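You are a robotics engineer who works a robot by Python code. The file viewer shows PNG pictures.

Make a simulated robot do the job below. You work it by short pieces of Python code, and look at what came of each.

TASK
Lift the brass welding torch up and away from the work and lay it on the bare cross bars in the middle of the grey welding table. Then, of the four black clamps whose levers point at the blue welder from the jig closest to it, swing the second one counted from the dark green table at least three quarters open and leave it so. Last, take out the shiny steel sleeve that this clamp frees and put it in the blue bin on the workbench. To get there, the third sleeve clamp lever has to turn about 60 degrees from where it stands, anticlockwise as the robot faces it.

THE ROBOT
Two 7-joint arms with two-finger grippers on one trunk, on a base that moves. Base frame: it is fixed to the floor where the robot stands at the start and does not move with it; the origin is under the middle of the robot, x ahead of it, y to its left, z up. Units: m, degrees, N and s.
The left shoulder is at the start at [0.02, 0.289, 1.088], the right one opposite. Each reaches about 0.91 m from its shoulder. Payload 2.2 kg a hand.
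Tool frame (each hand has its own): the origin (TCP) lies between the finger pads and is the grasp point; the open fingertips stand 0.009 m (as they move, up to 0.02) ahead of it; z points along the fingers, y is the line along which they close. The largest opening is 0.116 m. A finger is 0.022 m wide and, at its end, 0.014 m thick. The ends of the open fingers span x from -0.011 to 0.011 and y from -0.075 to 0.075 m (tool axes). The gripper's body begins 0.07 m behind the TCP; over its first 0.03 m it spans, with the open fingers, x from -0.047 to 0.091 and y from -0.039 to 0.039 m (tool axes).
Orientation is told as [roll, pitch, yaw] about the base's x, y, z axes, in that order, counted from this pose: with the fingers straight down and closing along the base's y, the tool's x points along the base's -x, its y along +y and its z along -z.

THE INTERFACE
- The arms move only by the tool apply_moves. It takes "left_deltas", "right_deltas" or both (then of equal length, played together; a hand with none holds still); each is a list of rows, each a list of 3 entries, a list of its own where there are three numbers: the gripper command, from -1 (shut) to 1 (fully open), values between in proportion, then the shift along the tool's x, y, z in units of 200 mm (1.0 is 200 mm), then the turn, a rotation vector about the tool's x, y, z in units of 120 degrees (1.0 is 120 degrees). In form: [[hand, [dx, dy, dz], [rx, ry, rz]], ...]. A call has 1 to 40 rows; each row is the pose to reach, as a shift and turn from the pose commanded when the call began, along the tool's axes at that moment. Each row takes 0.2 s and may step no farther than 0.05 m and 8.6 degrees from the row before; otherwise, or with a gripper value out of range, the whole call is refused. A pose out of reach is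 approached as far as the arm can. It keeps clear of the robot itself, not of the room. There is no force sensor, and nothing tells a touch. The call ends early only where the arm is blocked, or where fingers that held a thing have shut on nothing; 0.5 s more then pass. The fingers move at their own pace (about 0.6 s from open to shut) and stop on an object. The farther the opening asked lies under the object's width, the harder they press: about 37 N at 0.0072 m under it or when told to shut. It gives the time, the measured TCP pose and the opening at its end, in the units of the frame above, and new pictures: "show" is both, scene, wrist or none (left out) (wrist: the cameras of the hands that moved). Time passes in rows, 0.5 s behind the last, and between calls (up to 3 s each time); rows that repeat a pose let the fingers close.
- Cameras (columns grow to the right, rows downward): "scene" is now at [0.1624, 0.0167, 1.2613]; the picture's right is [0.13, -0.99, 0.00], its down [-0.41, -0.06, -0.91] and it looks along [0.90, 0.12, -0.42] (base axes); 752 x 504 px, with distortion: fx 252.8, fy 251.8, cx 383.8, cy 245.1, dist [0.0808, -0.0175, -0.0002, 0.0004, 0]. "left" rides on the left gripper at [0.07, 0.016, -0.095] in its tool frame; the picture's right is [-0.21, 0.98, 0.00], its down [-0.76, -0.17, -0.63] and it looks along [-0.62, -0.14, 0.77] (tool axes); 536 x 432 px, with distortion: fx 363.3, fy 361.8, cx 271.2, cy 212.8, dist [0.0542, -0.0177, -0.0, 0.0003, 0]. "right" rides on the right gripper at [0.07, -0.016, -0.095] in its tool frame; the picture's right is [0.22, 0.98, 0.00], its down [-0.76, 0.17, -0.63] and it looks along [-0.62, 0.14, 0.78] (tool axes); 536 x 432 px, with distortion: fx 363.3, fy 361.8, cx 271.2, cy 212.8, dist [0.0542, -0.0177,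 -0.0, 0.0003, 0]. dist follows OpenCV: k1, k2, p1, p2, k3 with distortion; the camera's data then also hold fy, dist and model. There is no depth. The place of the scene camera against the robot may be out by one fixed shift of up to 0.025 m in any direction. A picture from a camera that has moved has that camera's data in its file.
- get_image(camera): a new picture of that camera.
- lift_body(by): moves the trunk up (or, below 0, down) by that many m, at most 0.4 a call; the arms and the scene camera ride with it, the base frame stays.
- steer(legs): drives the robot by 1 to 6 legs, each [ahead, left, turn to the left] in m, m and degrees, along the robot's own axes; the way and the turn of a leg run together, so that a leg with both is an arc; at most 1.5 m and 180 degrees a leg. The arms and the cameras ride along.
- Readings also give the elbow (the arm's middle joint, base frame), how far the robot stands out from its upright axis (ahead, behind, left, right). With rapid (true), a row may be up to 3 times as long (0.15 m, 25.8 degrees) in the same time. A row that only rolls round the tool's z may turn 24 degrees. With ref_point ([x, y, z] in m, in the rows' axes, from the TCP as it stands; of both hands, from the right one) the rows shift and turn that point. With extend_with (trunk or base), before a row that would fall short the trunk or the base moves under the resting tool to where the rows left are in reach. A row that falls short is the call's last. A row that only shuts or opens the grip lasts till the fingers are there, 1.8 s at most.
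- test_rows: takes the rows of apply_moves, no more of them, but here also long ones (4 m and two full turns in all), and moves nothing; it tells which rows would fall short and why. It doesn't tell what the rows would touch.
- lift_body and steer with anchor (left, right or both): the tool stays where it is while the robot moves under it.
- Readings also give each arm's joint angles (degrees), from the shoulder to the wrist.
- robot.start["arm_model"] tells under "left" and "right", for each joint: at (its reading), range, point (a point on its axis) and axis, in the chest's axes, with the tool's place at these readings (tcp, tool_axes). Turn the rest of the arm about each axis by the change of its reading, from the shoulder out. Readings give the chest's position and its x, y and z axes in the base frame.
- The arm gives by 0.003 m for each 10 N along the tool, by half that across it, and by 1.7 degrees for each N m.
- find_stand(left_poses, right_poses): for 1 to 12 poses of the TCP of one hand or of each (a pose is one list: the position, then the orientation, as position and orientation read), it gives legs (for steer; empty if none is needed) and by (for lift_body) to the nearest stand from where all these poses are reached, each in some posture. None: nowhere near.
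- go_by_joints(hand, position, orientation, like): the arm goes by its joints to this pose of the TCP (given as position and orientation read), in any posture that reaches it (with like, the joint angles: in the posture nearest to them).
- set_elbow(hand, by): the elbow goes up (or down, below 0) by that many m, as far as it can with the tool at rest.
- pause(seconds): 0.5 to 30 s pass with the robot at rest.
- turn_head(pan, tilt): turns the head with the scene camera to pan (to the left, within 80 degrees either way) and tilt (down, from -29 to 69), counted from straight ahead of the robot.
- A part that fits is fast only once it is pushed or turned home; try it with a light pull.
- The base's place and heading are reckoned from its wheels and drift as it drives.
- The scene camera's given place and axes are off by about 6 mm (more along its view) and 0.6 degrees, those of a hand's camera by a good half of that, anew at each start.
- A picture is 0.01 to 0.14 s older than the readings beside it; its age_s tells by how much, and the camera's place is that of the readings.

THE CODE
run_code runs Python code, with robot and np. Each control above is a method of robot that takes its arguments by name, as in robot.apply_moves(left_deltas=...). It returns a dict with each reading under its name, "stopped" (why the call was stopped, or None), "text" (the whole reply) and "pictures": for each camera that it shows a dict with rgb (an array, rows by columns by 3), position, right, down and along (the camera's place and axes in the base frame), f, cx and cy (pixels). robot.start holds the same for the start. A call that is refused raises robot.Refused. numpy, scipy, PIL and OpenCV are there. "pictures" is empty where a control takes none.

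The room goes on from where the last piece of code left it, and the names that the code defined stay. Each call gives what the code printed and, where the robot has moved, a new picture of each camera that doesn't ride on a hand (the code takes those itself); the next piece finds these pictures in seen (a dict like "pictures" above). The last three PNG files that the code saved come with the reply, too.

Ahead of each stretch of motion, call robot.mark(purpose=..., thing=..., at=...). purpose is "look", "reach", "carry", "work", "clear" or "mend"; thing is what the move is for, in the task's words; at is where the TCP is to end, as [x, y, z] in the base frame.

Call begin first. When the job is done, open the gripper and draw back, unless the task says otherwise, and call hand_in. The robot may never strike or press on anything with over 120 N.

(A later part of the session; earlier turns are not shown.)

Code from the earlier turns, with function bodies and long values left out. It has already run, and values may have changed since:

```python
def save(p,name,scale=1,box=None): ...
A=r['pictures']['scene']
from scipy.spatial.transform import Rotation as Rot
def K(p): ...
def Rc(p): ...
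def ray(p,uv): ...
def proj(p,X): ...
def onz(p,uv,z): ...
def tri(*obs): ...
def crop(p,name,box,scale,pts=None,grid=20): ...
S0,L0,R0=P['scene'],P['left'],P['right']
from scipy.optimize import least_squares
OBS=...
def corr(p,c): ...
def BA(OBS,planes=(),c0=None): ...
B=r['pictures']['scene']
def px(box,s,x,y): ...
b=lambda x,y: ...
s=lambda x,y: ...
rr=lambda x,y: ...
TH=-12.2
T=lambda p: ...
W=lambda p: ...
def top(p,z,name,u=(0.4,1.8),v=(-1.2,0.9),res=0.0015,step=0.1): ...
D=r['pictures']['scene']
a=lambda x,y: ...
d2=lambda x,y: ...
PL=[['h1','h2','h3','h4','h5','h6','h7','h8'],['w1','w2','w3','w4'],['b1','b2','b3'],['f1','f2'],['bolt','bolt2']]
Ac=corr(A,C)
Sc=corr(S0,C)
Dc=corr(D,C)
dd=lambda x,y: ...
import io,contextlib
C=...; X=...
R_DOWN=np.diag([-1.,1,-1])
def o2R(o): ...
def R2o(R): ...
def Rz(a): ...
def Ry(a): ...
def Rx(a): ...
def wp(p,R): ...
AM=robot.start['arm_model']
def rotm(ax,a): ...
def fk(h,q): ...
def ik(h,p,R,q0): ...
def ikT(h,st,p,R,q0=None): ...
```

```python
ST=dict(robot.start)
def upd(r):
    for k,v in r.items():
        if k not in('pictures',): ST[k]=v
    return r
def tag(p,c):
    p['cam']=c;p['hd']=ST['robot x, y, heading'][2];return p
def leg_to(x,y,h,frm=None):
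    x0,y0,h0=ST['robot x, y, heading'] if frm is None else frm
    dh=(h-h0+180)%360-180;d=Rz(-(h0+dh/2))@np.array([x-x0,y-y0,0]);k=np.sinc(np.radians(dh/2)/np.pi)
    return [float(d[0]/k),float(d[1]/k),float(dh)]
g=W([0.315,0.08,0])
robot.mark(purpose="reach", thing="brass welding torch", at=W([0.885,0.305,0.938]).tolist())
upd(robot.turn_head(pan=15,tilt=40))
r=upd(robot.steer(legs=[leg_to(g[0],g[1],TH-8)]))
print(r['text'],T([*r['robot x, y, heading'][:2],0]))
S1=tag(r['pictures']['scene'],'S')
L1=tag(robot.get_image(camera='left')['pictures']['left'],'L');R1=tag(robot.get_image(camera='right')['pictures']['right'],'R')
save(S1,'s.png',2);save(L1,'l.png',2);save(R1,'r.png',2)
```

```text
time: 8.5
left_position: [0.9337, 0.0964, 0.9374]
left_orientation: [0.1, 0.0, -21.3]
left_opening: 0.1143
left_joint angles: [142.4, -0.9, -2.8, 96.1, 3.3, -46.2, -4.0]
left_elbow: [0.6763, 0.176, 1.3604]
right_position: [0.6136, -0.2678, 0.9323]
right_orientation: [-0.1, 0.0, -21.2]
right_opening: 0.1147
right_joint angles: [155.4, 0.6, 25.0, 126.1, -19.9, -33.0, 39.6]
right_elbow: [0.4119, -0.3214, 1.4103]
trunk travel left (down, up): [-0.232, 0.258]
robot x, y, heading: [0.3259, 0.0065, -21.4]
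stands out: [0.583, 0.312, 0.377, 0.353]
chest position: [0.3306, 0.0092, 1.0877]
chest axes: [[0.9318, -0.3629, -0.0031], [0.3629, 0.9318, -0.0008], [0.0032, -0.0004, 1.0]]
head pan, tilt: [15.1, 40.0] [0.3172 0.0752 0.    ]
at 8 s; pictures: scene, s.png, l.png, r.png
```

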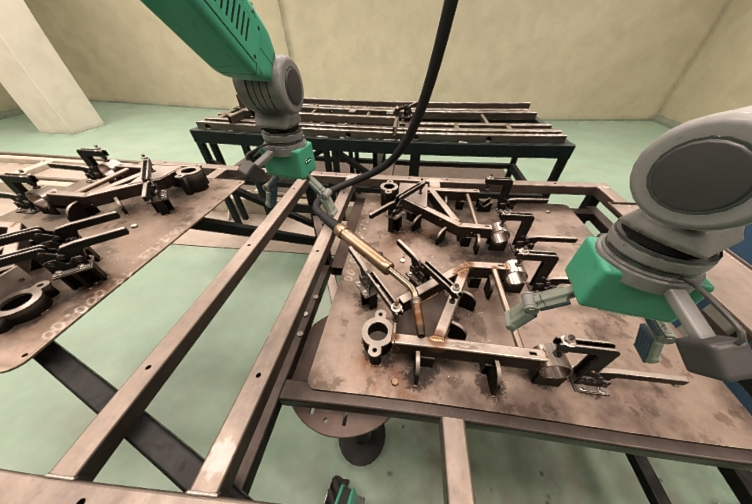

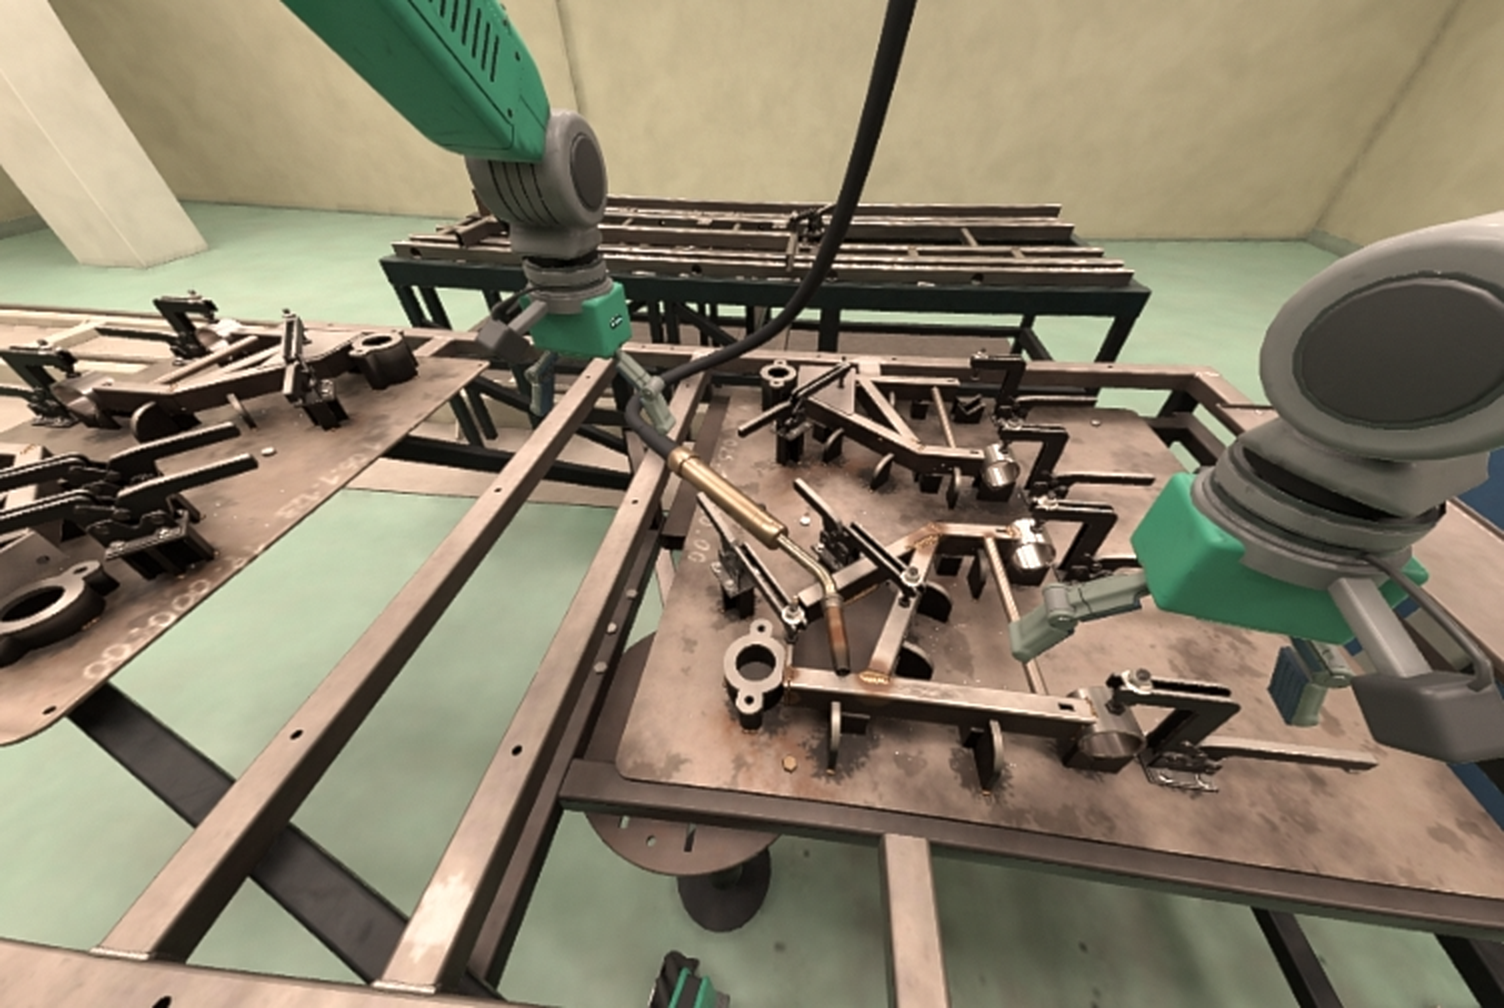

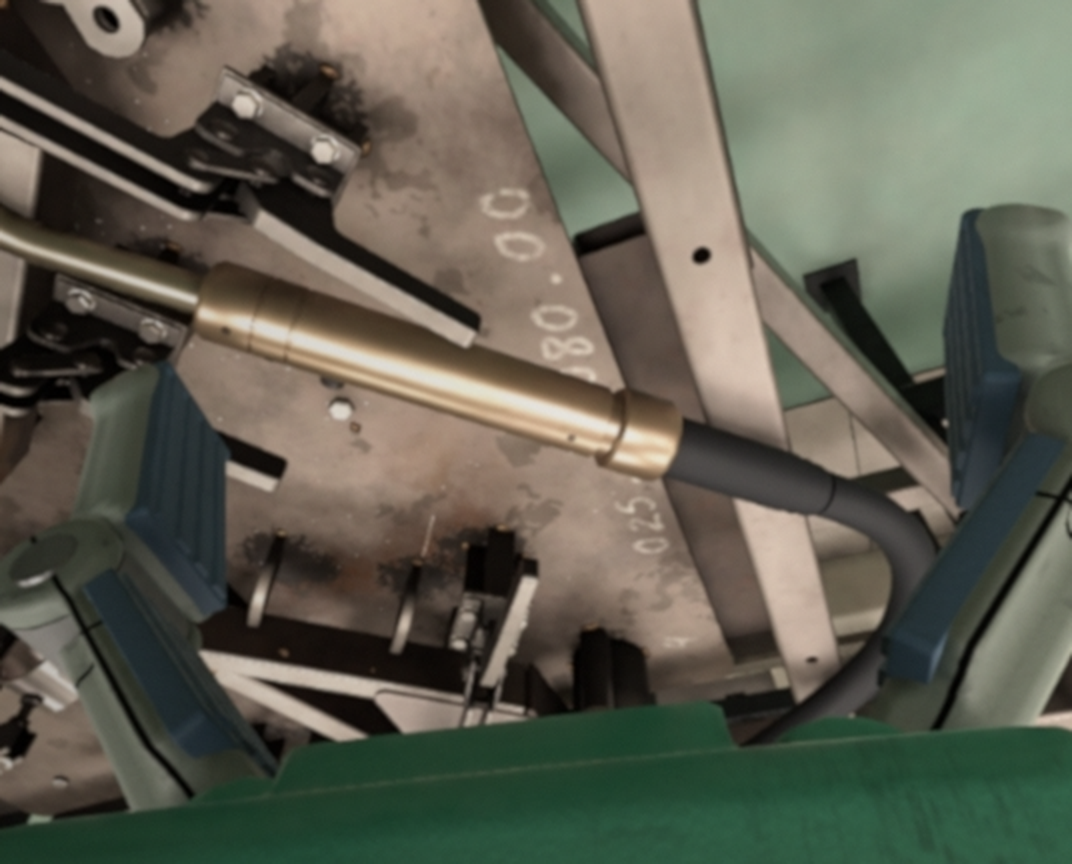

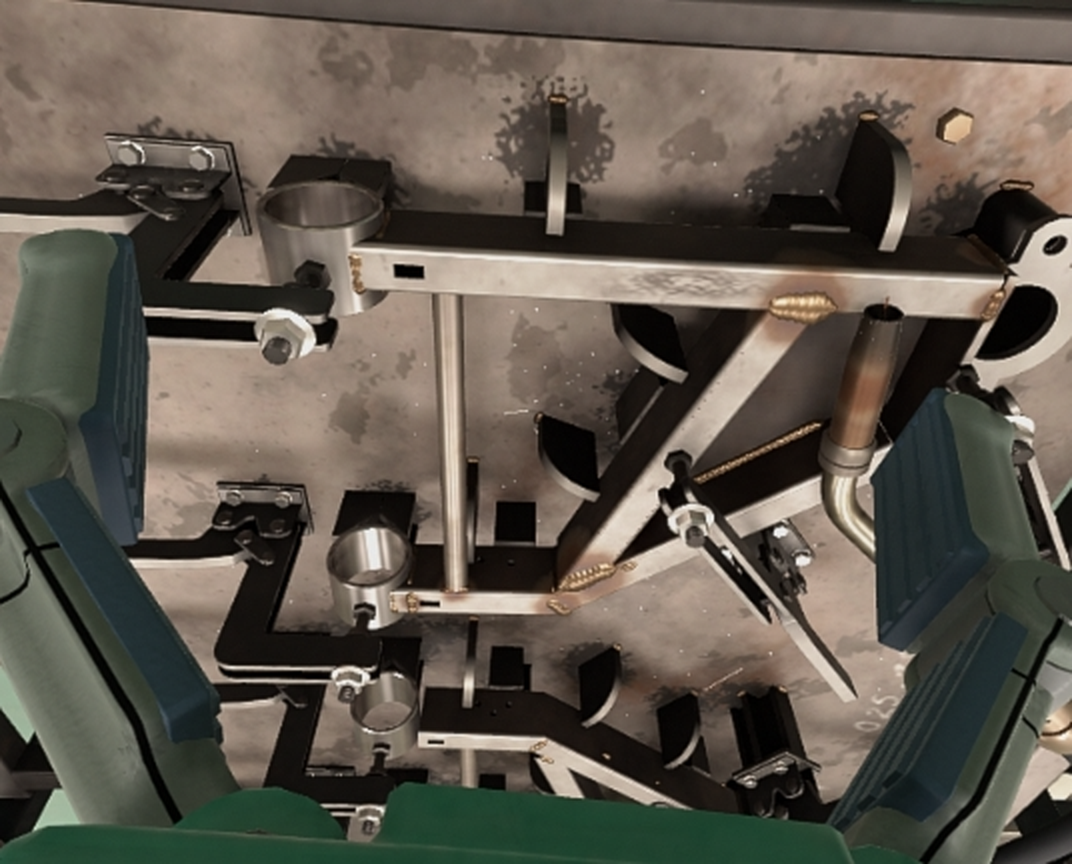

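```python
crop(S1,'s.png',(295,180,475,400),6)
crop(L1,'l.png',(0,0,460,300),3)
crop(S1,'s2.png',(460,165,620,305),8)
```

```text
at 8 s; pictures: s.png, l.png, s2.png
```

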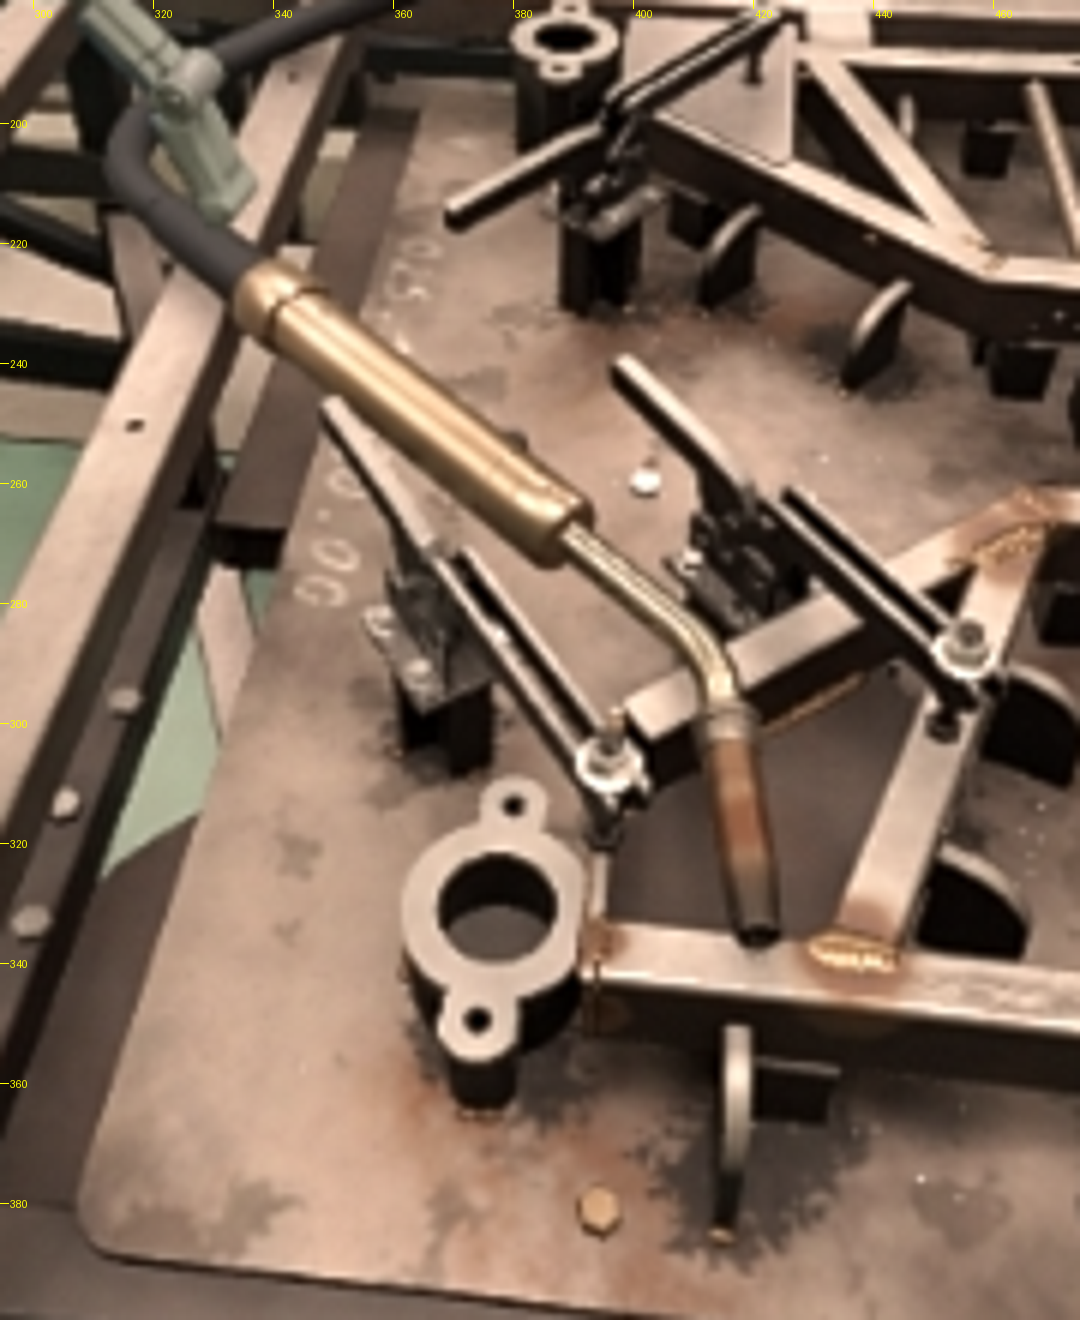

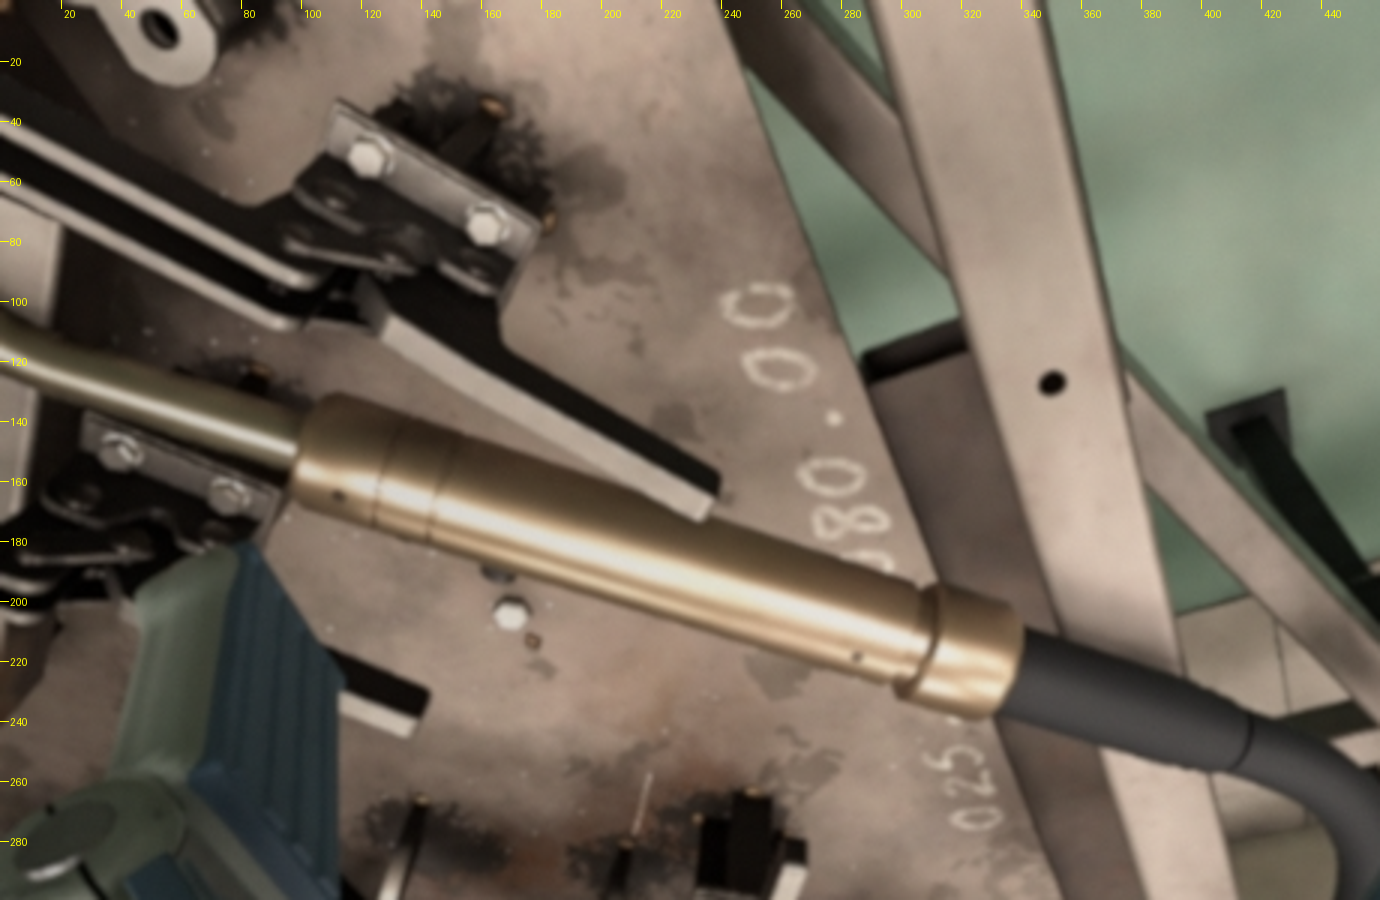

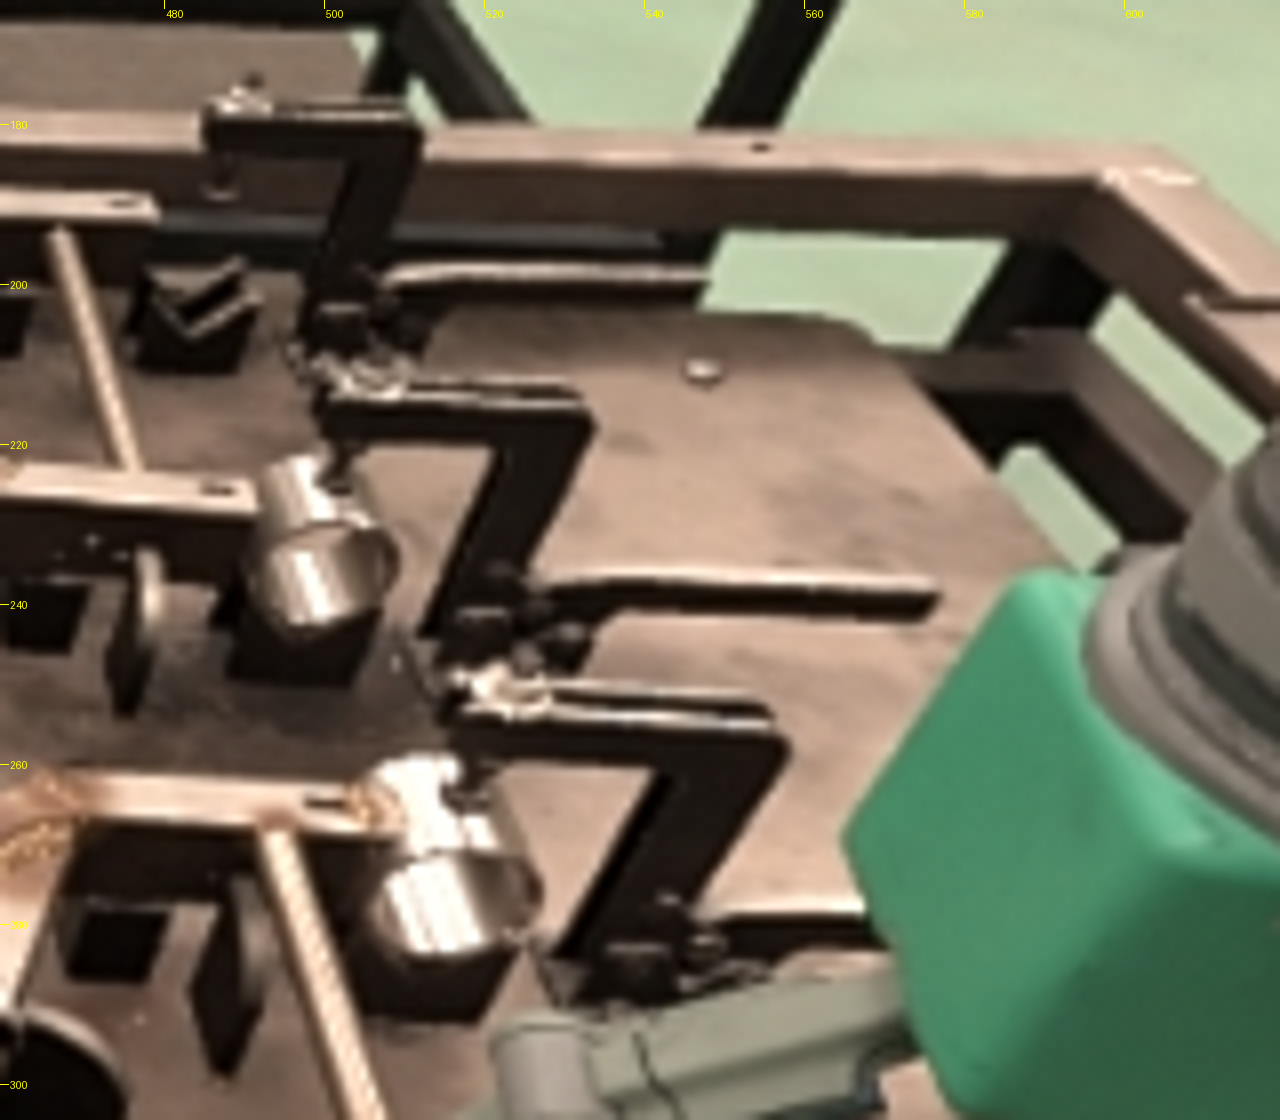

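```python
for p in (S0,L0,R0,A,B,D): p['st']=0
for p in (S1,L1,R1): p['st']=1
NST=8
def corr(p,c):
    i={'S':0,'L':6,'R':12}[p['cam']]
    q=dict(p); R=Rc(p)
    pos=np.array(p['position'])+R@c[i:i+3]
    if p['cam']=='S': pos=pos+Rz(p['hd'])@c[18:21]
    R2=R@Rot.from_rotvec(c[i+3:i+6]).as_matrix()
    if 'st' in p:
        k=21+3*p['st'];Q=Rz(np.degrees(c[k+2]));pos=Q@pos+[c[k],c[k+1],0];R2=Q@R2
    q['position']=pos;q['right'],q['down'],q['along']=R2.T
    return q
def fproj(p,Xw):
    c=(np.atleast_2d(Xw)-p['position'])@Rc(p);x=c[:,0]/c[:,2];y=c[:,1]/c[:,2];r2=x*x+y*y;k=p['dist'];f=1+k[0]*r2+k[1]*r2*r2
    return np.c_[p['f']*(x*f+2*k[2]*x*y+k[3]*(r2+2*x*x))+p['cx'],p['fy']*(y*f+k[2]*(r2+2*y*y)+2*k[3]*x*y)+p['cy']]
def BA(OBS,planes,cur,show=None):
    names=list(OBS); X0=np.array([tri(*OBS[n])[0] for n in names]);idx={n:i for i,n in enumerate(names)}
    sig=np.array([.004,.004,.006]+[.007]*3+([.002,.002,.003]+[.004]*3)*2+[.012]*3+sum([[1e-5]*3 if k==cur else [.03,.03,.03] for k in range(NST)],[]));N=len(sig)
    pics={}
    for n in names:
        for p,uv in OBS[n]:
            e=pics.setdefault(id(p),(p,[],[]));e[1].append(idx[n]);e[2].append(uv)
    def f(x):
        c=x[:N];Xx=x[N:].reshape(-1,3);res=[c/sig]
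        for p,ii,uv in pics.values(): res.append(((fproj(corr(p,c),Xx[ii])-np.array(uv))/0.5).ravel())
        for pl in planes:
            z=Xx[[idx[n] for n in pl],2];res.append((z-z.mean())/0.0005)
        return np.concatenate(res)
    s_=least_squares(f,np.r_[np.zeros(N),X0.ravel()],x_scale=0.01)
    s_=least_squares(f,s_.x,x_scale=0.01,loss='soft_l1',f_scale=2)
    sd=np.sqrt(np.diag(np.linalg.inv(s_.jac.T@s_.jac)))[N:].reshape(-1,3);c=s_.x[:N]
    print('cost',s_.cost,len(s_.fun)); print(c[:21+3*cur].reshape(-1,3).round(4).tolist())
    Xx=dict(zip(names,s_.x[N:].reshape(-1,3)))
    for n in (show or names): print(n,T(Xx[n]),sd[idx[n]],[round(float(np.linalg.norm(fproj(corr(p,c),Xx[n])[0]-uv)),1) for p,uv in OBS[n]])
    return c,Xx
s1=lambda x,y:(S1,px((295,180),6,x,y));s12=lambda x,y:(S1,px((0,0),2,x,y));s13=lambda x,y:(S1,px((460,165),8,x,y))
l1=lambda x,y:(L1,px((0,0),3,x,y));r1=lambda x,y:(R1,px((0,0),2,x,y))
OBS['h5']+=[s1(135,425),l1(1052,383)];OBS['h3'].append(s12(517,750));OBS['h2'].append(s12(296.5,734))
OBS['f1']+=[s1(478,1019),r1(1054,244)];OBS['f2']+=[s1(513,805),l1(160,31)];OBS['bolt']+=[s1(599,1207),r1(957,127)]
OBS['b1'].append(s1(31,920));OBS['b2'].append(s1(65,800));OBS['b3'].append(s1(125,699))
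OBS['tip']+=[s1(759,934),r1(884,313)]
OBS['bolt3']=[s1(646,481),l1(511,616)]
OBS['h9']=[s1(293,76),(L1,px((0,0),2,811,660))]
OBS['lev']+=[s1(622,361),l1(414,728),r1(853,697)];OBS['lev1']+=[s1(329,402),l1(708,511)]
OBS['cb1']=[s1(418,671),l1(367,159)]
OBS['hf']+=[s1(568,531),l1(305,443)]
OBS['hb']=[s1(270,304),l1(962,650)]
OBS['c1top']=[s12(1143,677),r1(276,350),a(578,665)]
OBS['c2top']=[s13(517,670),r1(343,695)]
OBS['slot1']=[s12(1067,707),r1(409,271),a(501,863)]
OBS['slot3']=[s13(218,488),r1(436,742),a(178,473)]
PL[0].append('h9');PL[4].append('bolt3')
C,X=BA(OBS,PL,1)
```

```text
cost 47.41397280605209 316
[[0.0066, 0.0028, -0.0055], [-0.0026, 0.0057, -0.0024], [0.0003, 0.0019, -0.0016], [-0.0038, -0.0007, -0.0089], [0.0, -0.0017, 0.0009], [-0.0071, 0.0037, 0.0009], [0.0001, 0.0038, -0.0127], [-0.0012, 0.001, -0.001]]
h1 [0.478  0.4815 0.7222] [0.0023 0.0032 0.003 ] [0.0, 0.0, 0.0]
h2 [0.6493 0.5363 0.7221] [0.0022 0.0034 0.003 ] [0.1, 0.4, 0.4, 0.7, 0.2]
h3 [0.6504 0.3301 0.7221] [0.002  0.0024 0.0029] [0.1, 0.3, 0.3, 0.1, 0.4, 0.3]
h4 [0.4778 0.0817 0.7221] [0.0025 0.0019 0.003 ] [0.3, 0.3, 0.3]
stool [0.6276 0.2145 0.5944] [0.0022 0.0021 0.0038] [0.3, 0.2, 0.2]
bolt [0.6926 0.0787 0.6474] [0.002  0.0018 0.0034] [0.1, 0.4, 0.3, 0.4, 0.2]
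f1 [0.7326 0.1254 0.6901] [0.0021 0.0018 0.0031] [0.4, 0.2, 0.2, 0.1, 0.1]
f2 [0.8219 0.1231 0.6902] [0.0022 0.0017 0.003 ] [0.2, 0.4, 0.3, 0.2, 0.2, 0.2]
b1 [0.7842 0.3199 0.6375] [0.0028 0.0024 0.0039] [0.1, 0.1, 0.1]
b2 [0.8408 0.3265 0.6374] [0.0032 0.0024 0.0039] [0.1, 0.2, 0.3, 0.4]
b3 [0.8988 0.3176 0.6375] [0.0035 0.0023 0.0039] [0.2, 0.1, 0.2, 0.2]
tip [0.7476 0.0301 0.7381] [0.0021 0.0017 0.0029] [0.2, 0.7, 0.1, 0.6, 0.3, 0.2]
w1 [0.5009 0.5582 0.72  ] [0.0023 0.0037 0.0031] [0.4, 0.1]
w2 [0.5005 0.5147 0.7201] [0.0023 0.0034 0.0031] [0.1, 0.0]
w3 [0.5005 0.3533 0.72  ] [0.0022 0.0026 0.0031] [0.3, 0.1]
w4 [0.5009 0.3084 0.7202] [0.0022 0.0025 0.0031] [0.5, 0.2]
nut1 [0.7897 0.0866 0.7833] [0.0062 0.002  0.004 ] [1.2, 0.4]
nut2 [ 0.8536 -0.0437  0.7834] [0.0066 0.0022 0.004 ] [0.6, 0.2]
h5 [0.9954 0.3289 0.7224] [0.0029 0.0021 0.003 ] [0.3, 0.6, 0.2, 0.6, 0.2]
h6 [1.3601 0.5361 0.7222] [0.0075 0.0035 0.003 ] [0.2, 0.2]
hf [0.9242 0.1136 0.7428] [0.0024 0.0019 0.0029] [0.3, 0.4, 0.3, 1.5, 0.5]
hb [1.0678 0.2764 0.7482] [0.004  0.0021 0.0041] [0.2, 0.1]
nb [0.8346 0.0424 0.7389] [0.005  0.0019 0.004 ] [0.3, 0.5, 0.3]
bend [0.8715 0.0528 0.7403] [0.0052 0.0019 0.0039] [0.0, 0.3, 0.1]
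lev [1.0189 0.0954 0.7675] [0.0028 0.0018 0.0027] [0.4, 0.4, 0.5, 0.7, 0.2, 0.5]
h7 [ 0.4779 -0.2682  0.7222] [0.003  0.0028 0.003 ] [0.1, 0.0]
h8 [ 0.4786 -0.5186  0.7222] [0.0033 0.0042 0.003 ] [0.2, 0.3]
bolt2 [ 0.7661 -0.4882  0.6475] [0.0026 0.0044 0.0035] [0.4, 0.3, 0.2, 0.3]
l1 [ 0.7327 -0.453   0.7054] [0.0061 0.0077 0.007 ] [0.3, 0.4, 0.2, 0.6]
lev1 [0.9754 0.2251 0.766 ] [0.0027 0.0018 0.0029] [0.4, 0.6, 0.5, 0.2, 0.2]
bolt3 [1.061  0.0772 0.6476] [0.0033 0.0021 0.0035] [0.6, 0.2]
h9 [1.3467 0.3278 0.7222] [0.006  0.0022 0.003 ] [0.7, 0.2]
cb1 [0.8661 0.168  0.7158] [0.0022 0.0019 0.0033] [0.1, 0.0]
c1top [ 0.7433 -0.225   0.7961] [0.0024 0.0029 0.0034] [1.1, 0.2, 0.4]
c2top [ 0.9972 -0.2298  0.7897] [0.0062 0.0042 0.0044] [1.8, 0.5]
slot1 [ 0.7421 -0.1848  0.7305] [0.0023 0.0025 0.0038] [0.4, 0.4, 0.4]
slot3 [ 1.1678 -0.1865  0.7311] [0.0067 0.0038 0.0044] [0.2, 0.3, 0.6]
at 8 s; pictures: none, as the robot has not moved
```

```python
from scipy.spatial.transform import Slerp
from scipy.interpolate import PchipInterpolator
L1c=corr(L1,C);S1c=corr(S1,C);R1c=corr(R1,C)
zt=0.740
e=[T(onz(L1c,l1(*q)[1],zt)) for q in [(345,395),(320,512),(915,581),(890,686)]]
f0=(e[0]+e[1])/2;f1=(e[2]+e[3])/2;ax=(f1-f0)/np.linalg.norm(f1-f0);lat=np.array([-ax[1],ax[0],0])
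print(f0,f1,np.degrees(np.arctan2(ax[1],ax[0])))
hf=T(onz(L1c,l1(305,443)[1],zt));hf=f0+ax*((hf-f0)@ax)
for n,p in [('lev1',T(X['lev1'])),('lev',T(X['lev'])),('tip',T(X['tip'])),('nb',T(X['nb'])),('bend',T(X['bend'])),('collar0',T(onz(L1c,l1(915,637)[1],zt))),('collar1',T(onz(L1c,l1(1005,667)[1],zt))),('bootend',T(onz(L1c,l1(1240,742)[1],zt)))]:
    print(n,round((p-hf)@ax,4),round((p-hf)@lat,4))
def meas(h): return T(np.array(ST[h+'_position'])),Rz(-TH)@o2R(ST[h+'_orientation'])
CMD={h:[*meas(h),1.0] for h in('left','right')}
def resync():
    for h in CMD: CMD[h][0],CMD[h][1]=meas(h)
G=lambda w:float(np.clip(w/0.058-1,-1,1))
def path(h,wps,v=0.035,w=6.5,nmin=2,ease=True):
    P_=[CMD[h][0]]+[np.array(q[0],float) for q in wps];R_=[CMD[h][1]];G_=[CMD[h][2]]
    for q in wps: R_.append(R_[-1] if q[1] is None else q[1]);G_.append(G_[-1] if q[2] is None else q[2])
    rs=Rot.from_matrix(R_)
    t=np.r_[0,np.cumsum([max(np.linalg.norm(P_[i+1]-P_[i])/v,np.degrees((rs[i+1]*rs[i].inv()).magnitude())/w,0.3) for i in range(len(wps))])]
    n=max(nmin,int(np.ceil(t[-1]+(1.4 if ease else 0))))
    while True:
        sp=np.ones(n)
        if ease and n>=4: sp[[0,-1]]=0.45;sp[[1,-2]]=0.85
        tt=np.clip(np.cumsum(sp)/sp.sum()*t[-1],0,t[-1])
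        pp=PchipInterpolator(t,np.array(P_))(tt)
        if np.linalg.norm(np.diff(np.r_[[P_[0]],pp],axis=0),axis=1).max()<0.049: break
        n+=1
    return list(zip(pp,Slerp(t,rs)(tt).as_matrix(),np.interp(tt,t,G_)))
def rows(h,poses):
    p0,R0_,_=CMD[h]
    return [[float(g),(R0_.T@(p-p0)/0.2).tolist(),(np.degrees(Rot.from_matrix(R0_.T@R).as_rotvec())/120).tolist()] for p,R,g in poses]
def play(show=None,**ps):
    kw={h+'_deltas':rows(h,q) for h,q in ps.items()}
    r=upd(robot.apply_moves(**kw))
    for h,q in ps.items():
        CMD[h]=list(q[-1]);p,R=meas(h)
        print(h,'at',p,'err mm',np.round((p-q[-1][0])*1000,1),'rot err',np.round(np.degrees(Rot.from_matrix(R@q[-1][1].T).as_rotvec()),1),'open',r[h+'_opening'],r[h+'_joint angles'])
    print('stopped:',r['stopped'],'t',r['time'],'chest',r['chest position'])
    if r['stopped'] or 'short' in r['text']: print(r['text'])
    return r
def test(h,poses): 
    r=robot.test_rows(**{h+'_deltas':rows(h,poses)});print(r['text']);return r
CUR=1
def shot(c):
    p=tag(robot.get_image(camera=c)['pictures'][c],c[0].upper());p['st']=CUR;return p
yawT=np.degrees(np.arctan2(ax[1],ax[0]));RG=Rz(yawT)@R_DOWN
gp=hf+ax*0.137;print(gp)
pre=path('left',[(gp+[0,0,0.075],RG,G(0.062))])
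t_=test('left',pre+[(gp-[0,0,.004],RG,0)]);print(t_.keys())
```

```text
[0.9313 0.1169 0.74  ] [1.0609 0.2576 0.74  ] 47.34192989466566
lev1 0.1175 0.0409
lev 0.0515 -0.0789
tip -0.1803 0.0763
nb -0.1124 0.0206
bend -0.0797 0.0005
collar0 0.2038 0.0011
collar1 0.2393 0.0004
bootend 0.3379 -0.0001
[1.0187 0.2118 0.74  ]
every row is in reach
dict_keys(['stopped', 'text', 'every row is in reach', 'pictures'])
at 8 s; pictures: scene
```

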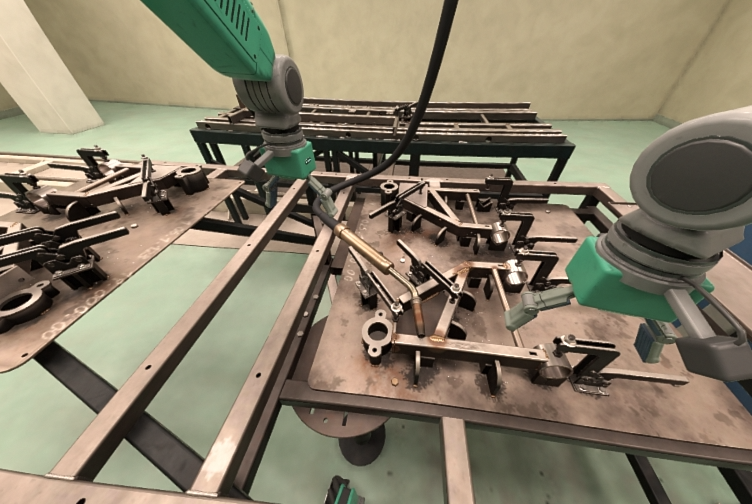

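```python
robot.mark(purpose="reach", thing="brass welding torch", at=W(gp).tolist())
play(left=pre)
L2=shot('left');S2=shot('scene')
p,R=meas('left')
pts=[gp+R@[x,y,z] for x in(-.011,.011) for y in(-.047,-.031,.031,.047) for z in (-0.026,)]+[hf+ax*k for k in (0,.05,.1,.137,.2)]
crop(L2,'l.png',(0,0,536,432),2.5,fproj(corr(L2,C),W(np.array(pts))))
crop(S2,'s.png',(270,100,470,350),5)
```

```text
left at [1.0201 0.2098 0.8171] err mm [ 1.4 -2.   2.1] rot err [-0.1  0.1 -0. ] open 0.0598 [109.4, -11.3, -14.5, 53.2, 20.7, -58.4, 51.0]
stopped: None t 11.1 chest [0.3308, 0.0076, 1.0873]
at 11 s; pictures: scene, l.png, s.png
```

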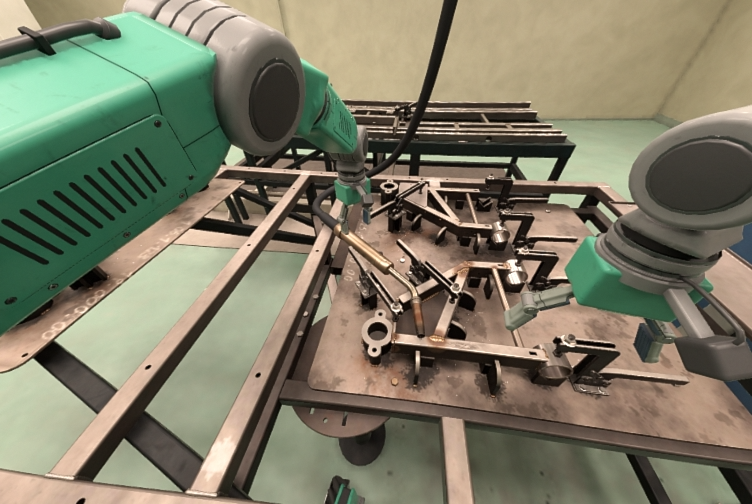

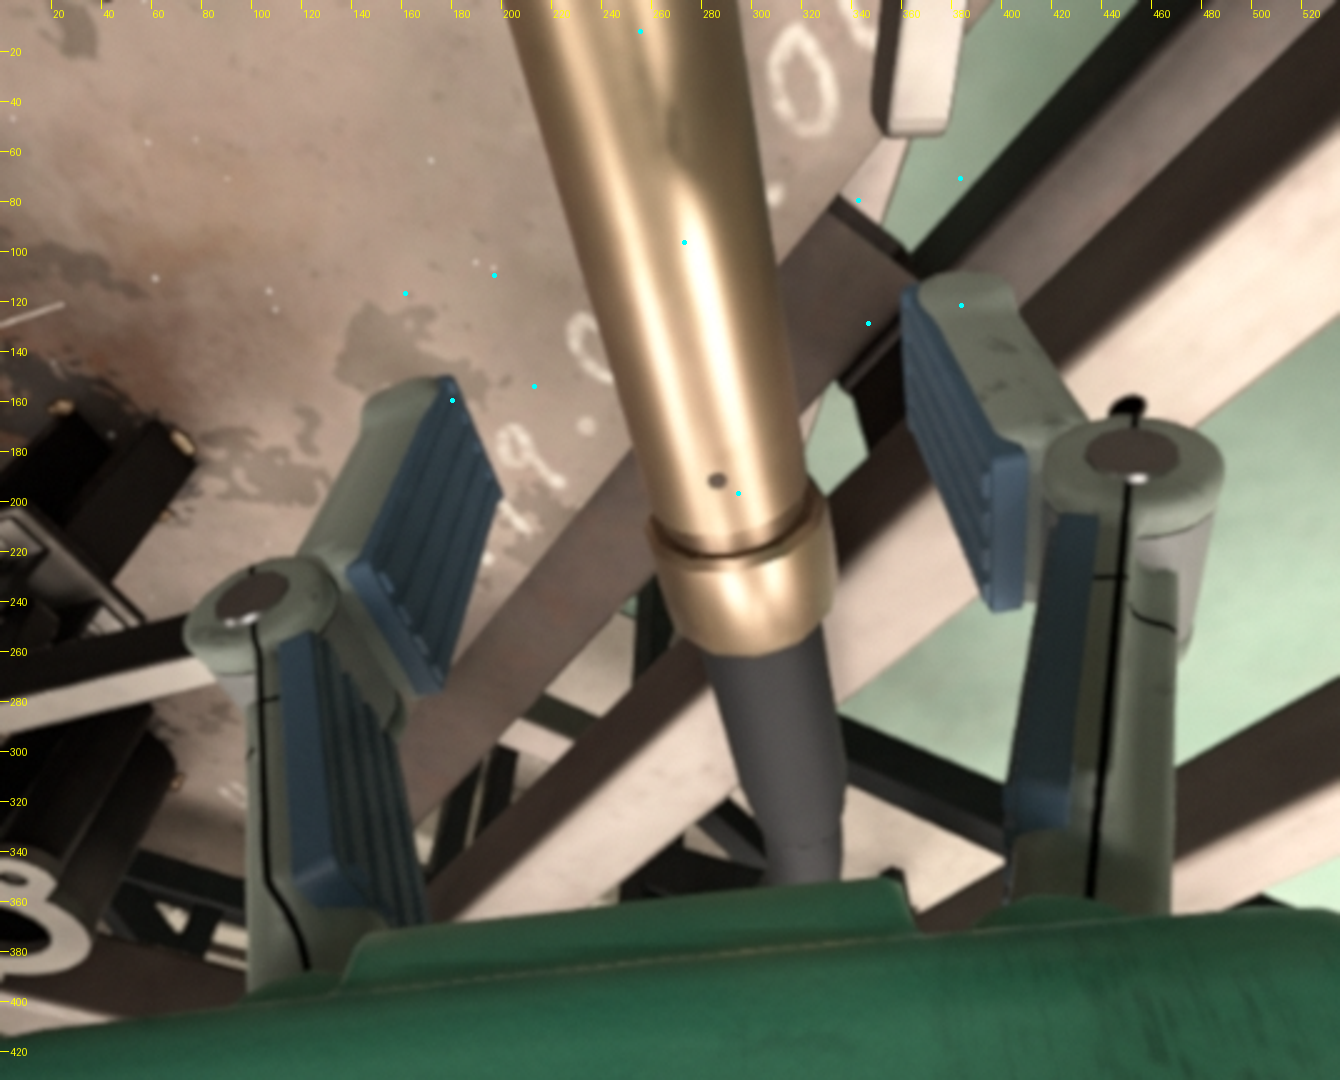

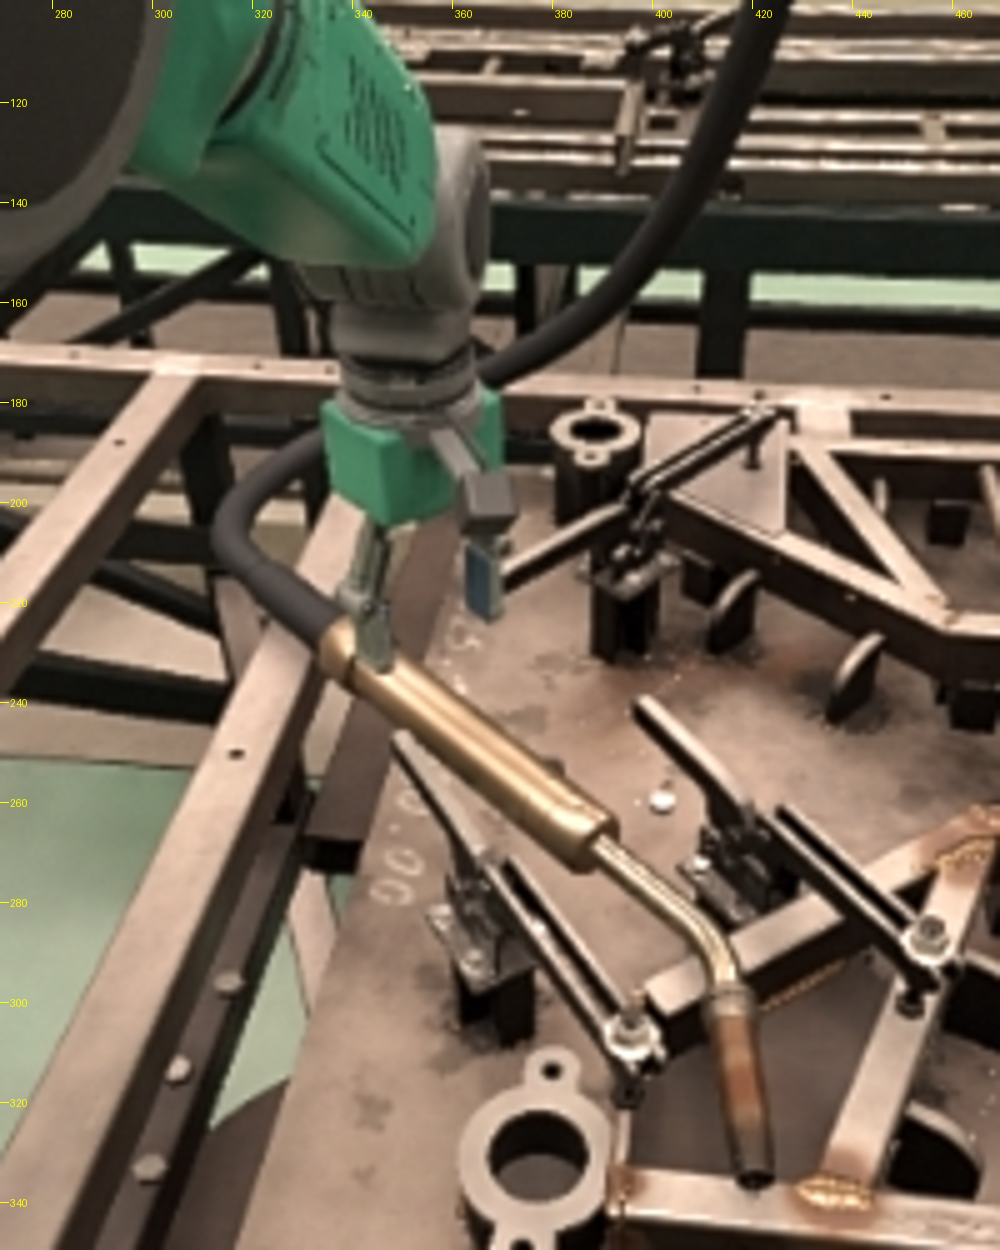

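```python
gp2=gp+lat*-0.0003+[0,0,0.0]
play(left=path('left',[(gp2,RG,G(0.058))],v=0.025))
r=play(left=[(gp2,RG,-1)])
L3=shot('left');save(L3,'l0.png',1.5)
if 0.028<r['left_opening']<0.042 and not r['stopped']:
    robot.mark(purpose="carry", thing="brass welding torch", at=W(gp2+[0,0,0.105]).tolist())
    play(left=path('left',[(gp2+[0,0,0.105],RG,-1)],v=0.022))
L4=shot('left');S4=shot('scene');save(L4,'l.png',1.5);crop(S4,'s.png',(270,100,470,350),5)
```

```text
left at [1.0208 0.2113 0.7414] err mm [ 1.8 -0.3  1.4] rot err [-0.1  0.2 -0.1] open 0.0573 [100.3, -10.4, -14.7, 47.7, 20.2, -54.5, 51.8]
stopped: None t 12.6 chest [0.3307, 0.0076, 1.0873]
left at [1.0206 0.2085 0.7409] err mm [ 1.6 -3.1  0.9] rot err [-0.1  0.2 -0.1] open 0.035 [100.1, -10.4, -14.7, 47.2, 20.2, -54.8, 51.9]
stopped: None t 13.9 chest [0.331, 0.0072, 1.0873]
left at [1.021  0.2116 0.8442] err mm [ 2.1  0.1 -0.8] rot err [-0.1  0.5 -0.2] open 0.035 [112.6, -11.0, -13.7, 54.3, 19.7, -60.5, 50.8]
stopped: None t 15.8 chest [0.3331, 0.0077, 1.0867]
at 16 s; pictures: scene, l0.png, l.png, s.png
```

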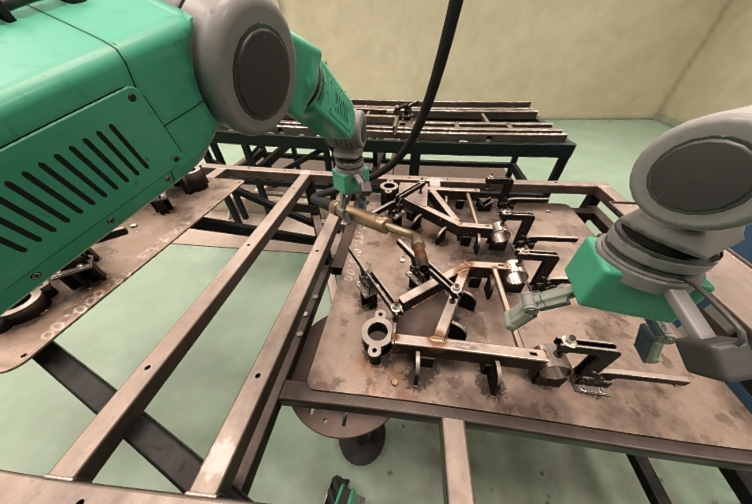

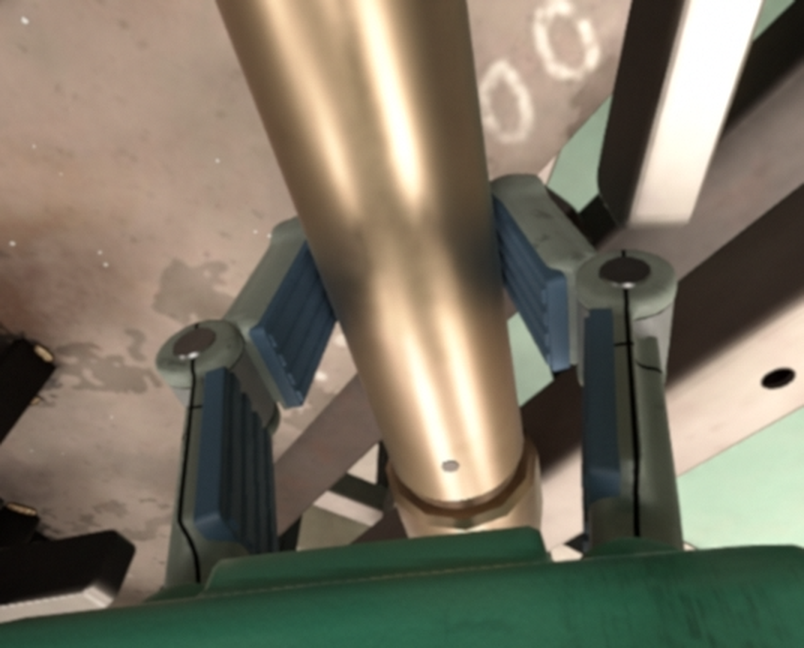

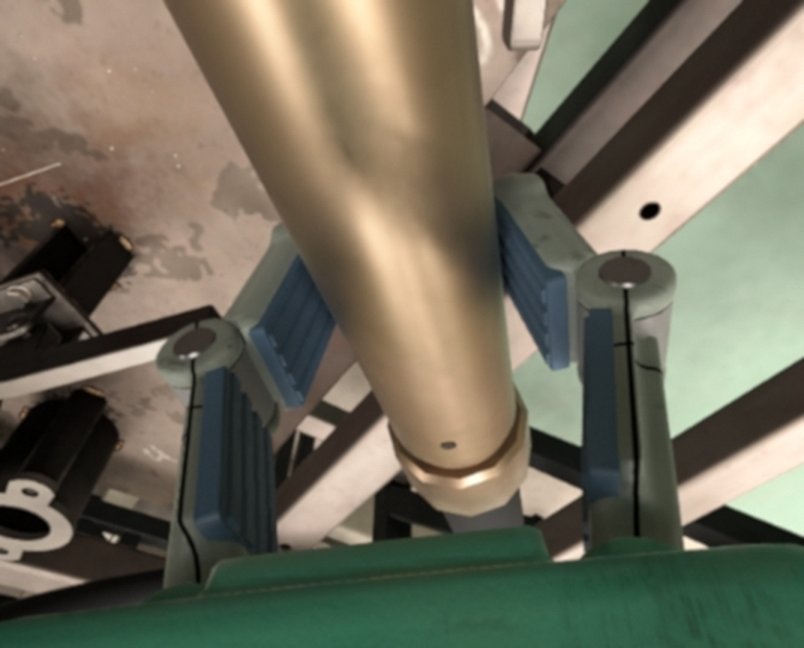

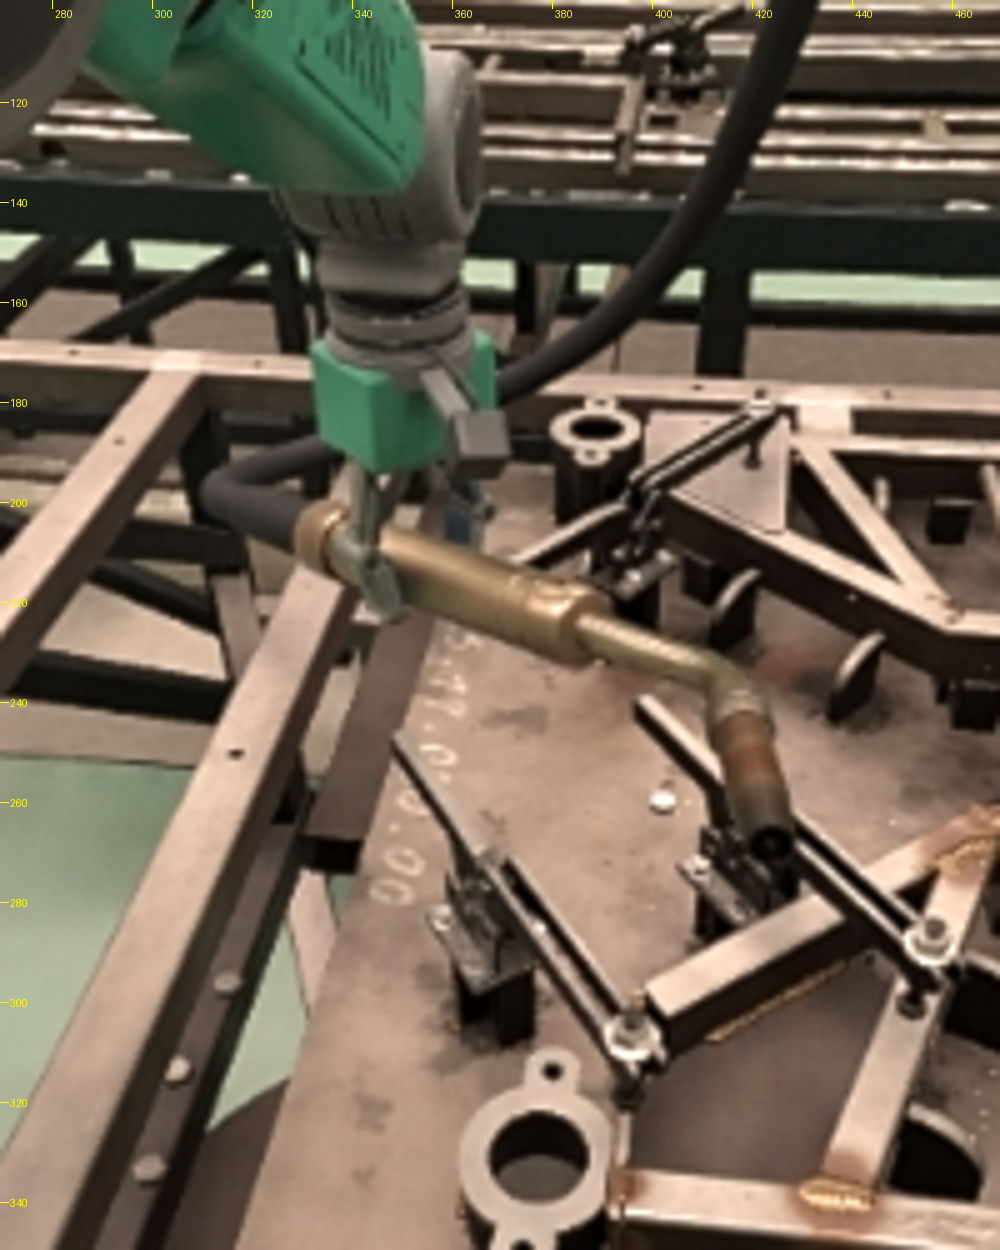

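```python
# torch points relative to grasp: (along, lateral, up)
tipL=np.array([-0.1803-0.137,0.0763,-0.002]);hfL=np.array([-0.137,0,0]);dotL=None
o,d=ray(corr(L3,C),px((0,0),1.5,450,466));o,d=T(o),T(d);dot=o+d*(0.7595-o[2])/d[2];dotL=np.array([(dot-[1.0206,0.2085,0])@ax,0,0.0186]);print(dotL)
def torchfit(Sp,tipuv,hfuv,Lp,dotuv):
    p,R=meas('left');Rb=R@R_DOWN.T
    def pose(x): return p+Rb@[x[3],0,x[4]],Rb@Rz(x[1])@Ry(x[0])@Rx(x[2])
    def f(x):
        t,Q=pose(x)
        return np.r_[fproj(corr(Sp,C),W(t+Q@tipL))[0]-tipuv,(fproj(corr(Sp,C),W(t+Q@hfL))[0]-hfuv)*.5,(fproj(corr(Lp,C),W(t+Q@dotL))[0]-dotuv)*.5,x[1]/1,x[2]/2,x[3]/.002,x[4]/.002]
    s_=least_squares(f,np.zeros(5));t,Q=pose(s_.x);print('pitch,yaw,roll,dx,dz',s_.x,s_.fun.round(1),'tip',t+Q@tipL,'nb',t+Q@[-.2494,.0206,0],'collar',t+Q@[.09,0,0]);return s_.x
xf=torchfit(S4,px((270,100),5,770,843),px((270,100),5,583,626),L4,px((0,0),1.5,448,445))
```

```text
[0.0422 0.     0.0186]
pitch,yaw,roll,dx,dz [15.1537 -0.4002 -3.0276  0.0034 -0.0001] [ 0.8  0.   0.6 -0.5 -2.1 -0.  -0.4 -1.5  1.7 -0. ] tip [0.7575 0.0424 0.9238] nb [0.8437 0.053  0.91  ] collar [1.0827 0.2774 0.82  ]
at 16 s; pictures: none, as the robot has not moved
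```

```python
yawP=38.5;RP=Rz(yawP)@R_DOWN
nzm=Rz(yawP)@np.array([-0.272,0.039,0])
pp=np.array([1.0,0.3295-nzm[1],0.742]);print(pp)
robot.mark(purpose="carry", thing="brass welding torch", at=W(pp).tolist())
play(left=path('left',[([1.01,0.35,0.85],Rz(43)@R_DOWN,-1),(pp+[0,0,0.07],RP,-1)],v=0.03))
L5=shot('left');S5=shot('scene');save(L5,'l.png',1.5);crop(S5,'s.png',(170,130,370,380),5)
```

```text
[1.     0.4683 0.742 ]
left at [1.0008 0.4695 0.8106] err mm [ 0.8  1.2 -1.4] rot err [-0.1  0.   0. ] open 0.035 [115.0, 11.9, -17.2, 64.5, 14.0, -50.9, 20.7]
stopped: None t 18.6 chest [0.3323, 0.0089, 1.0864]
at 19 s; pictures: scene, l.png, s.png
```

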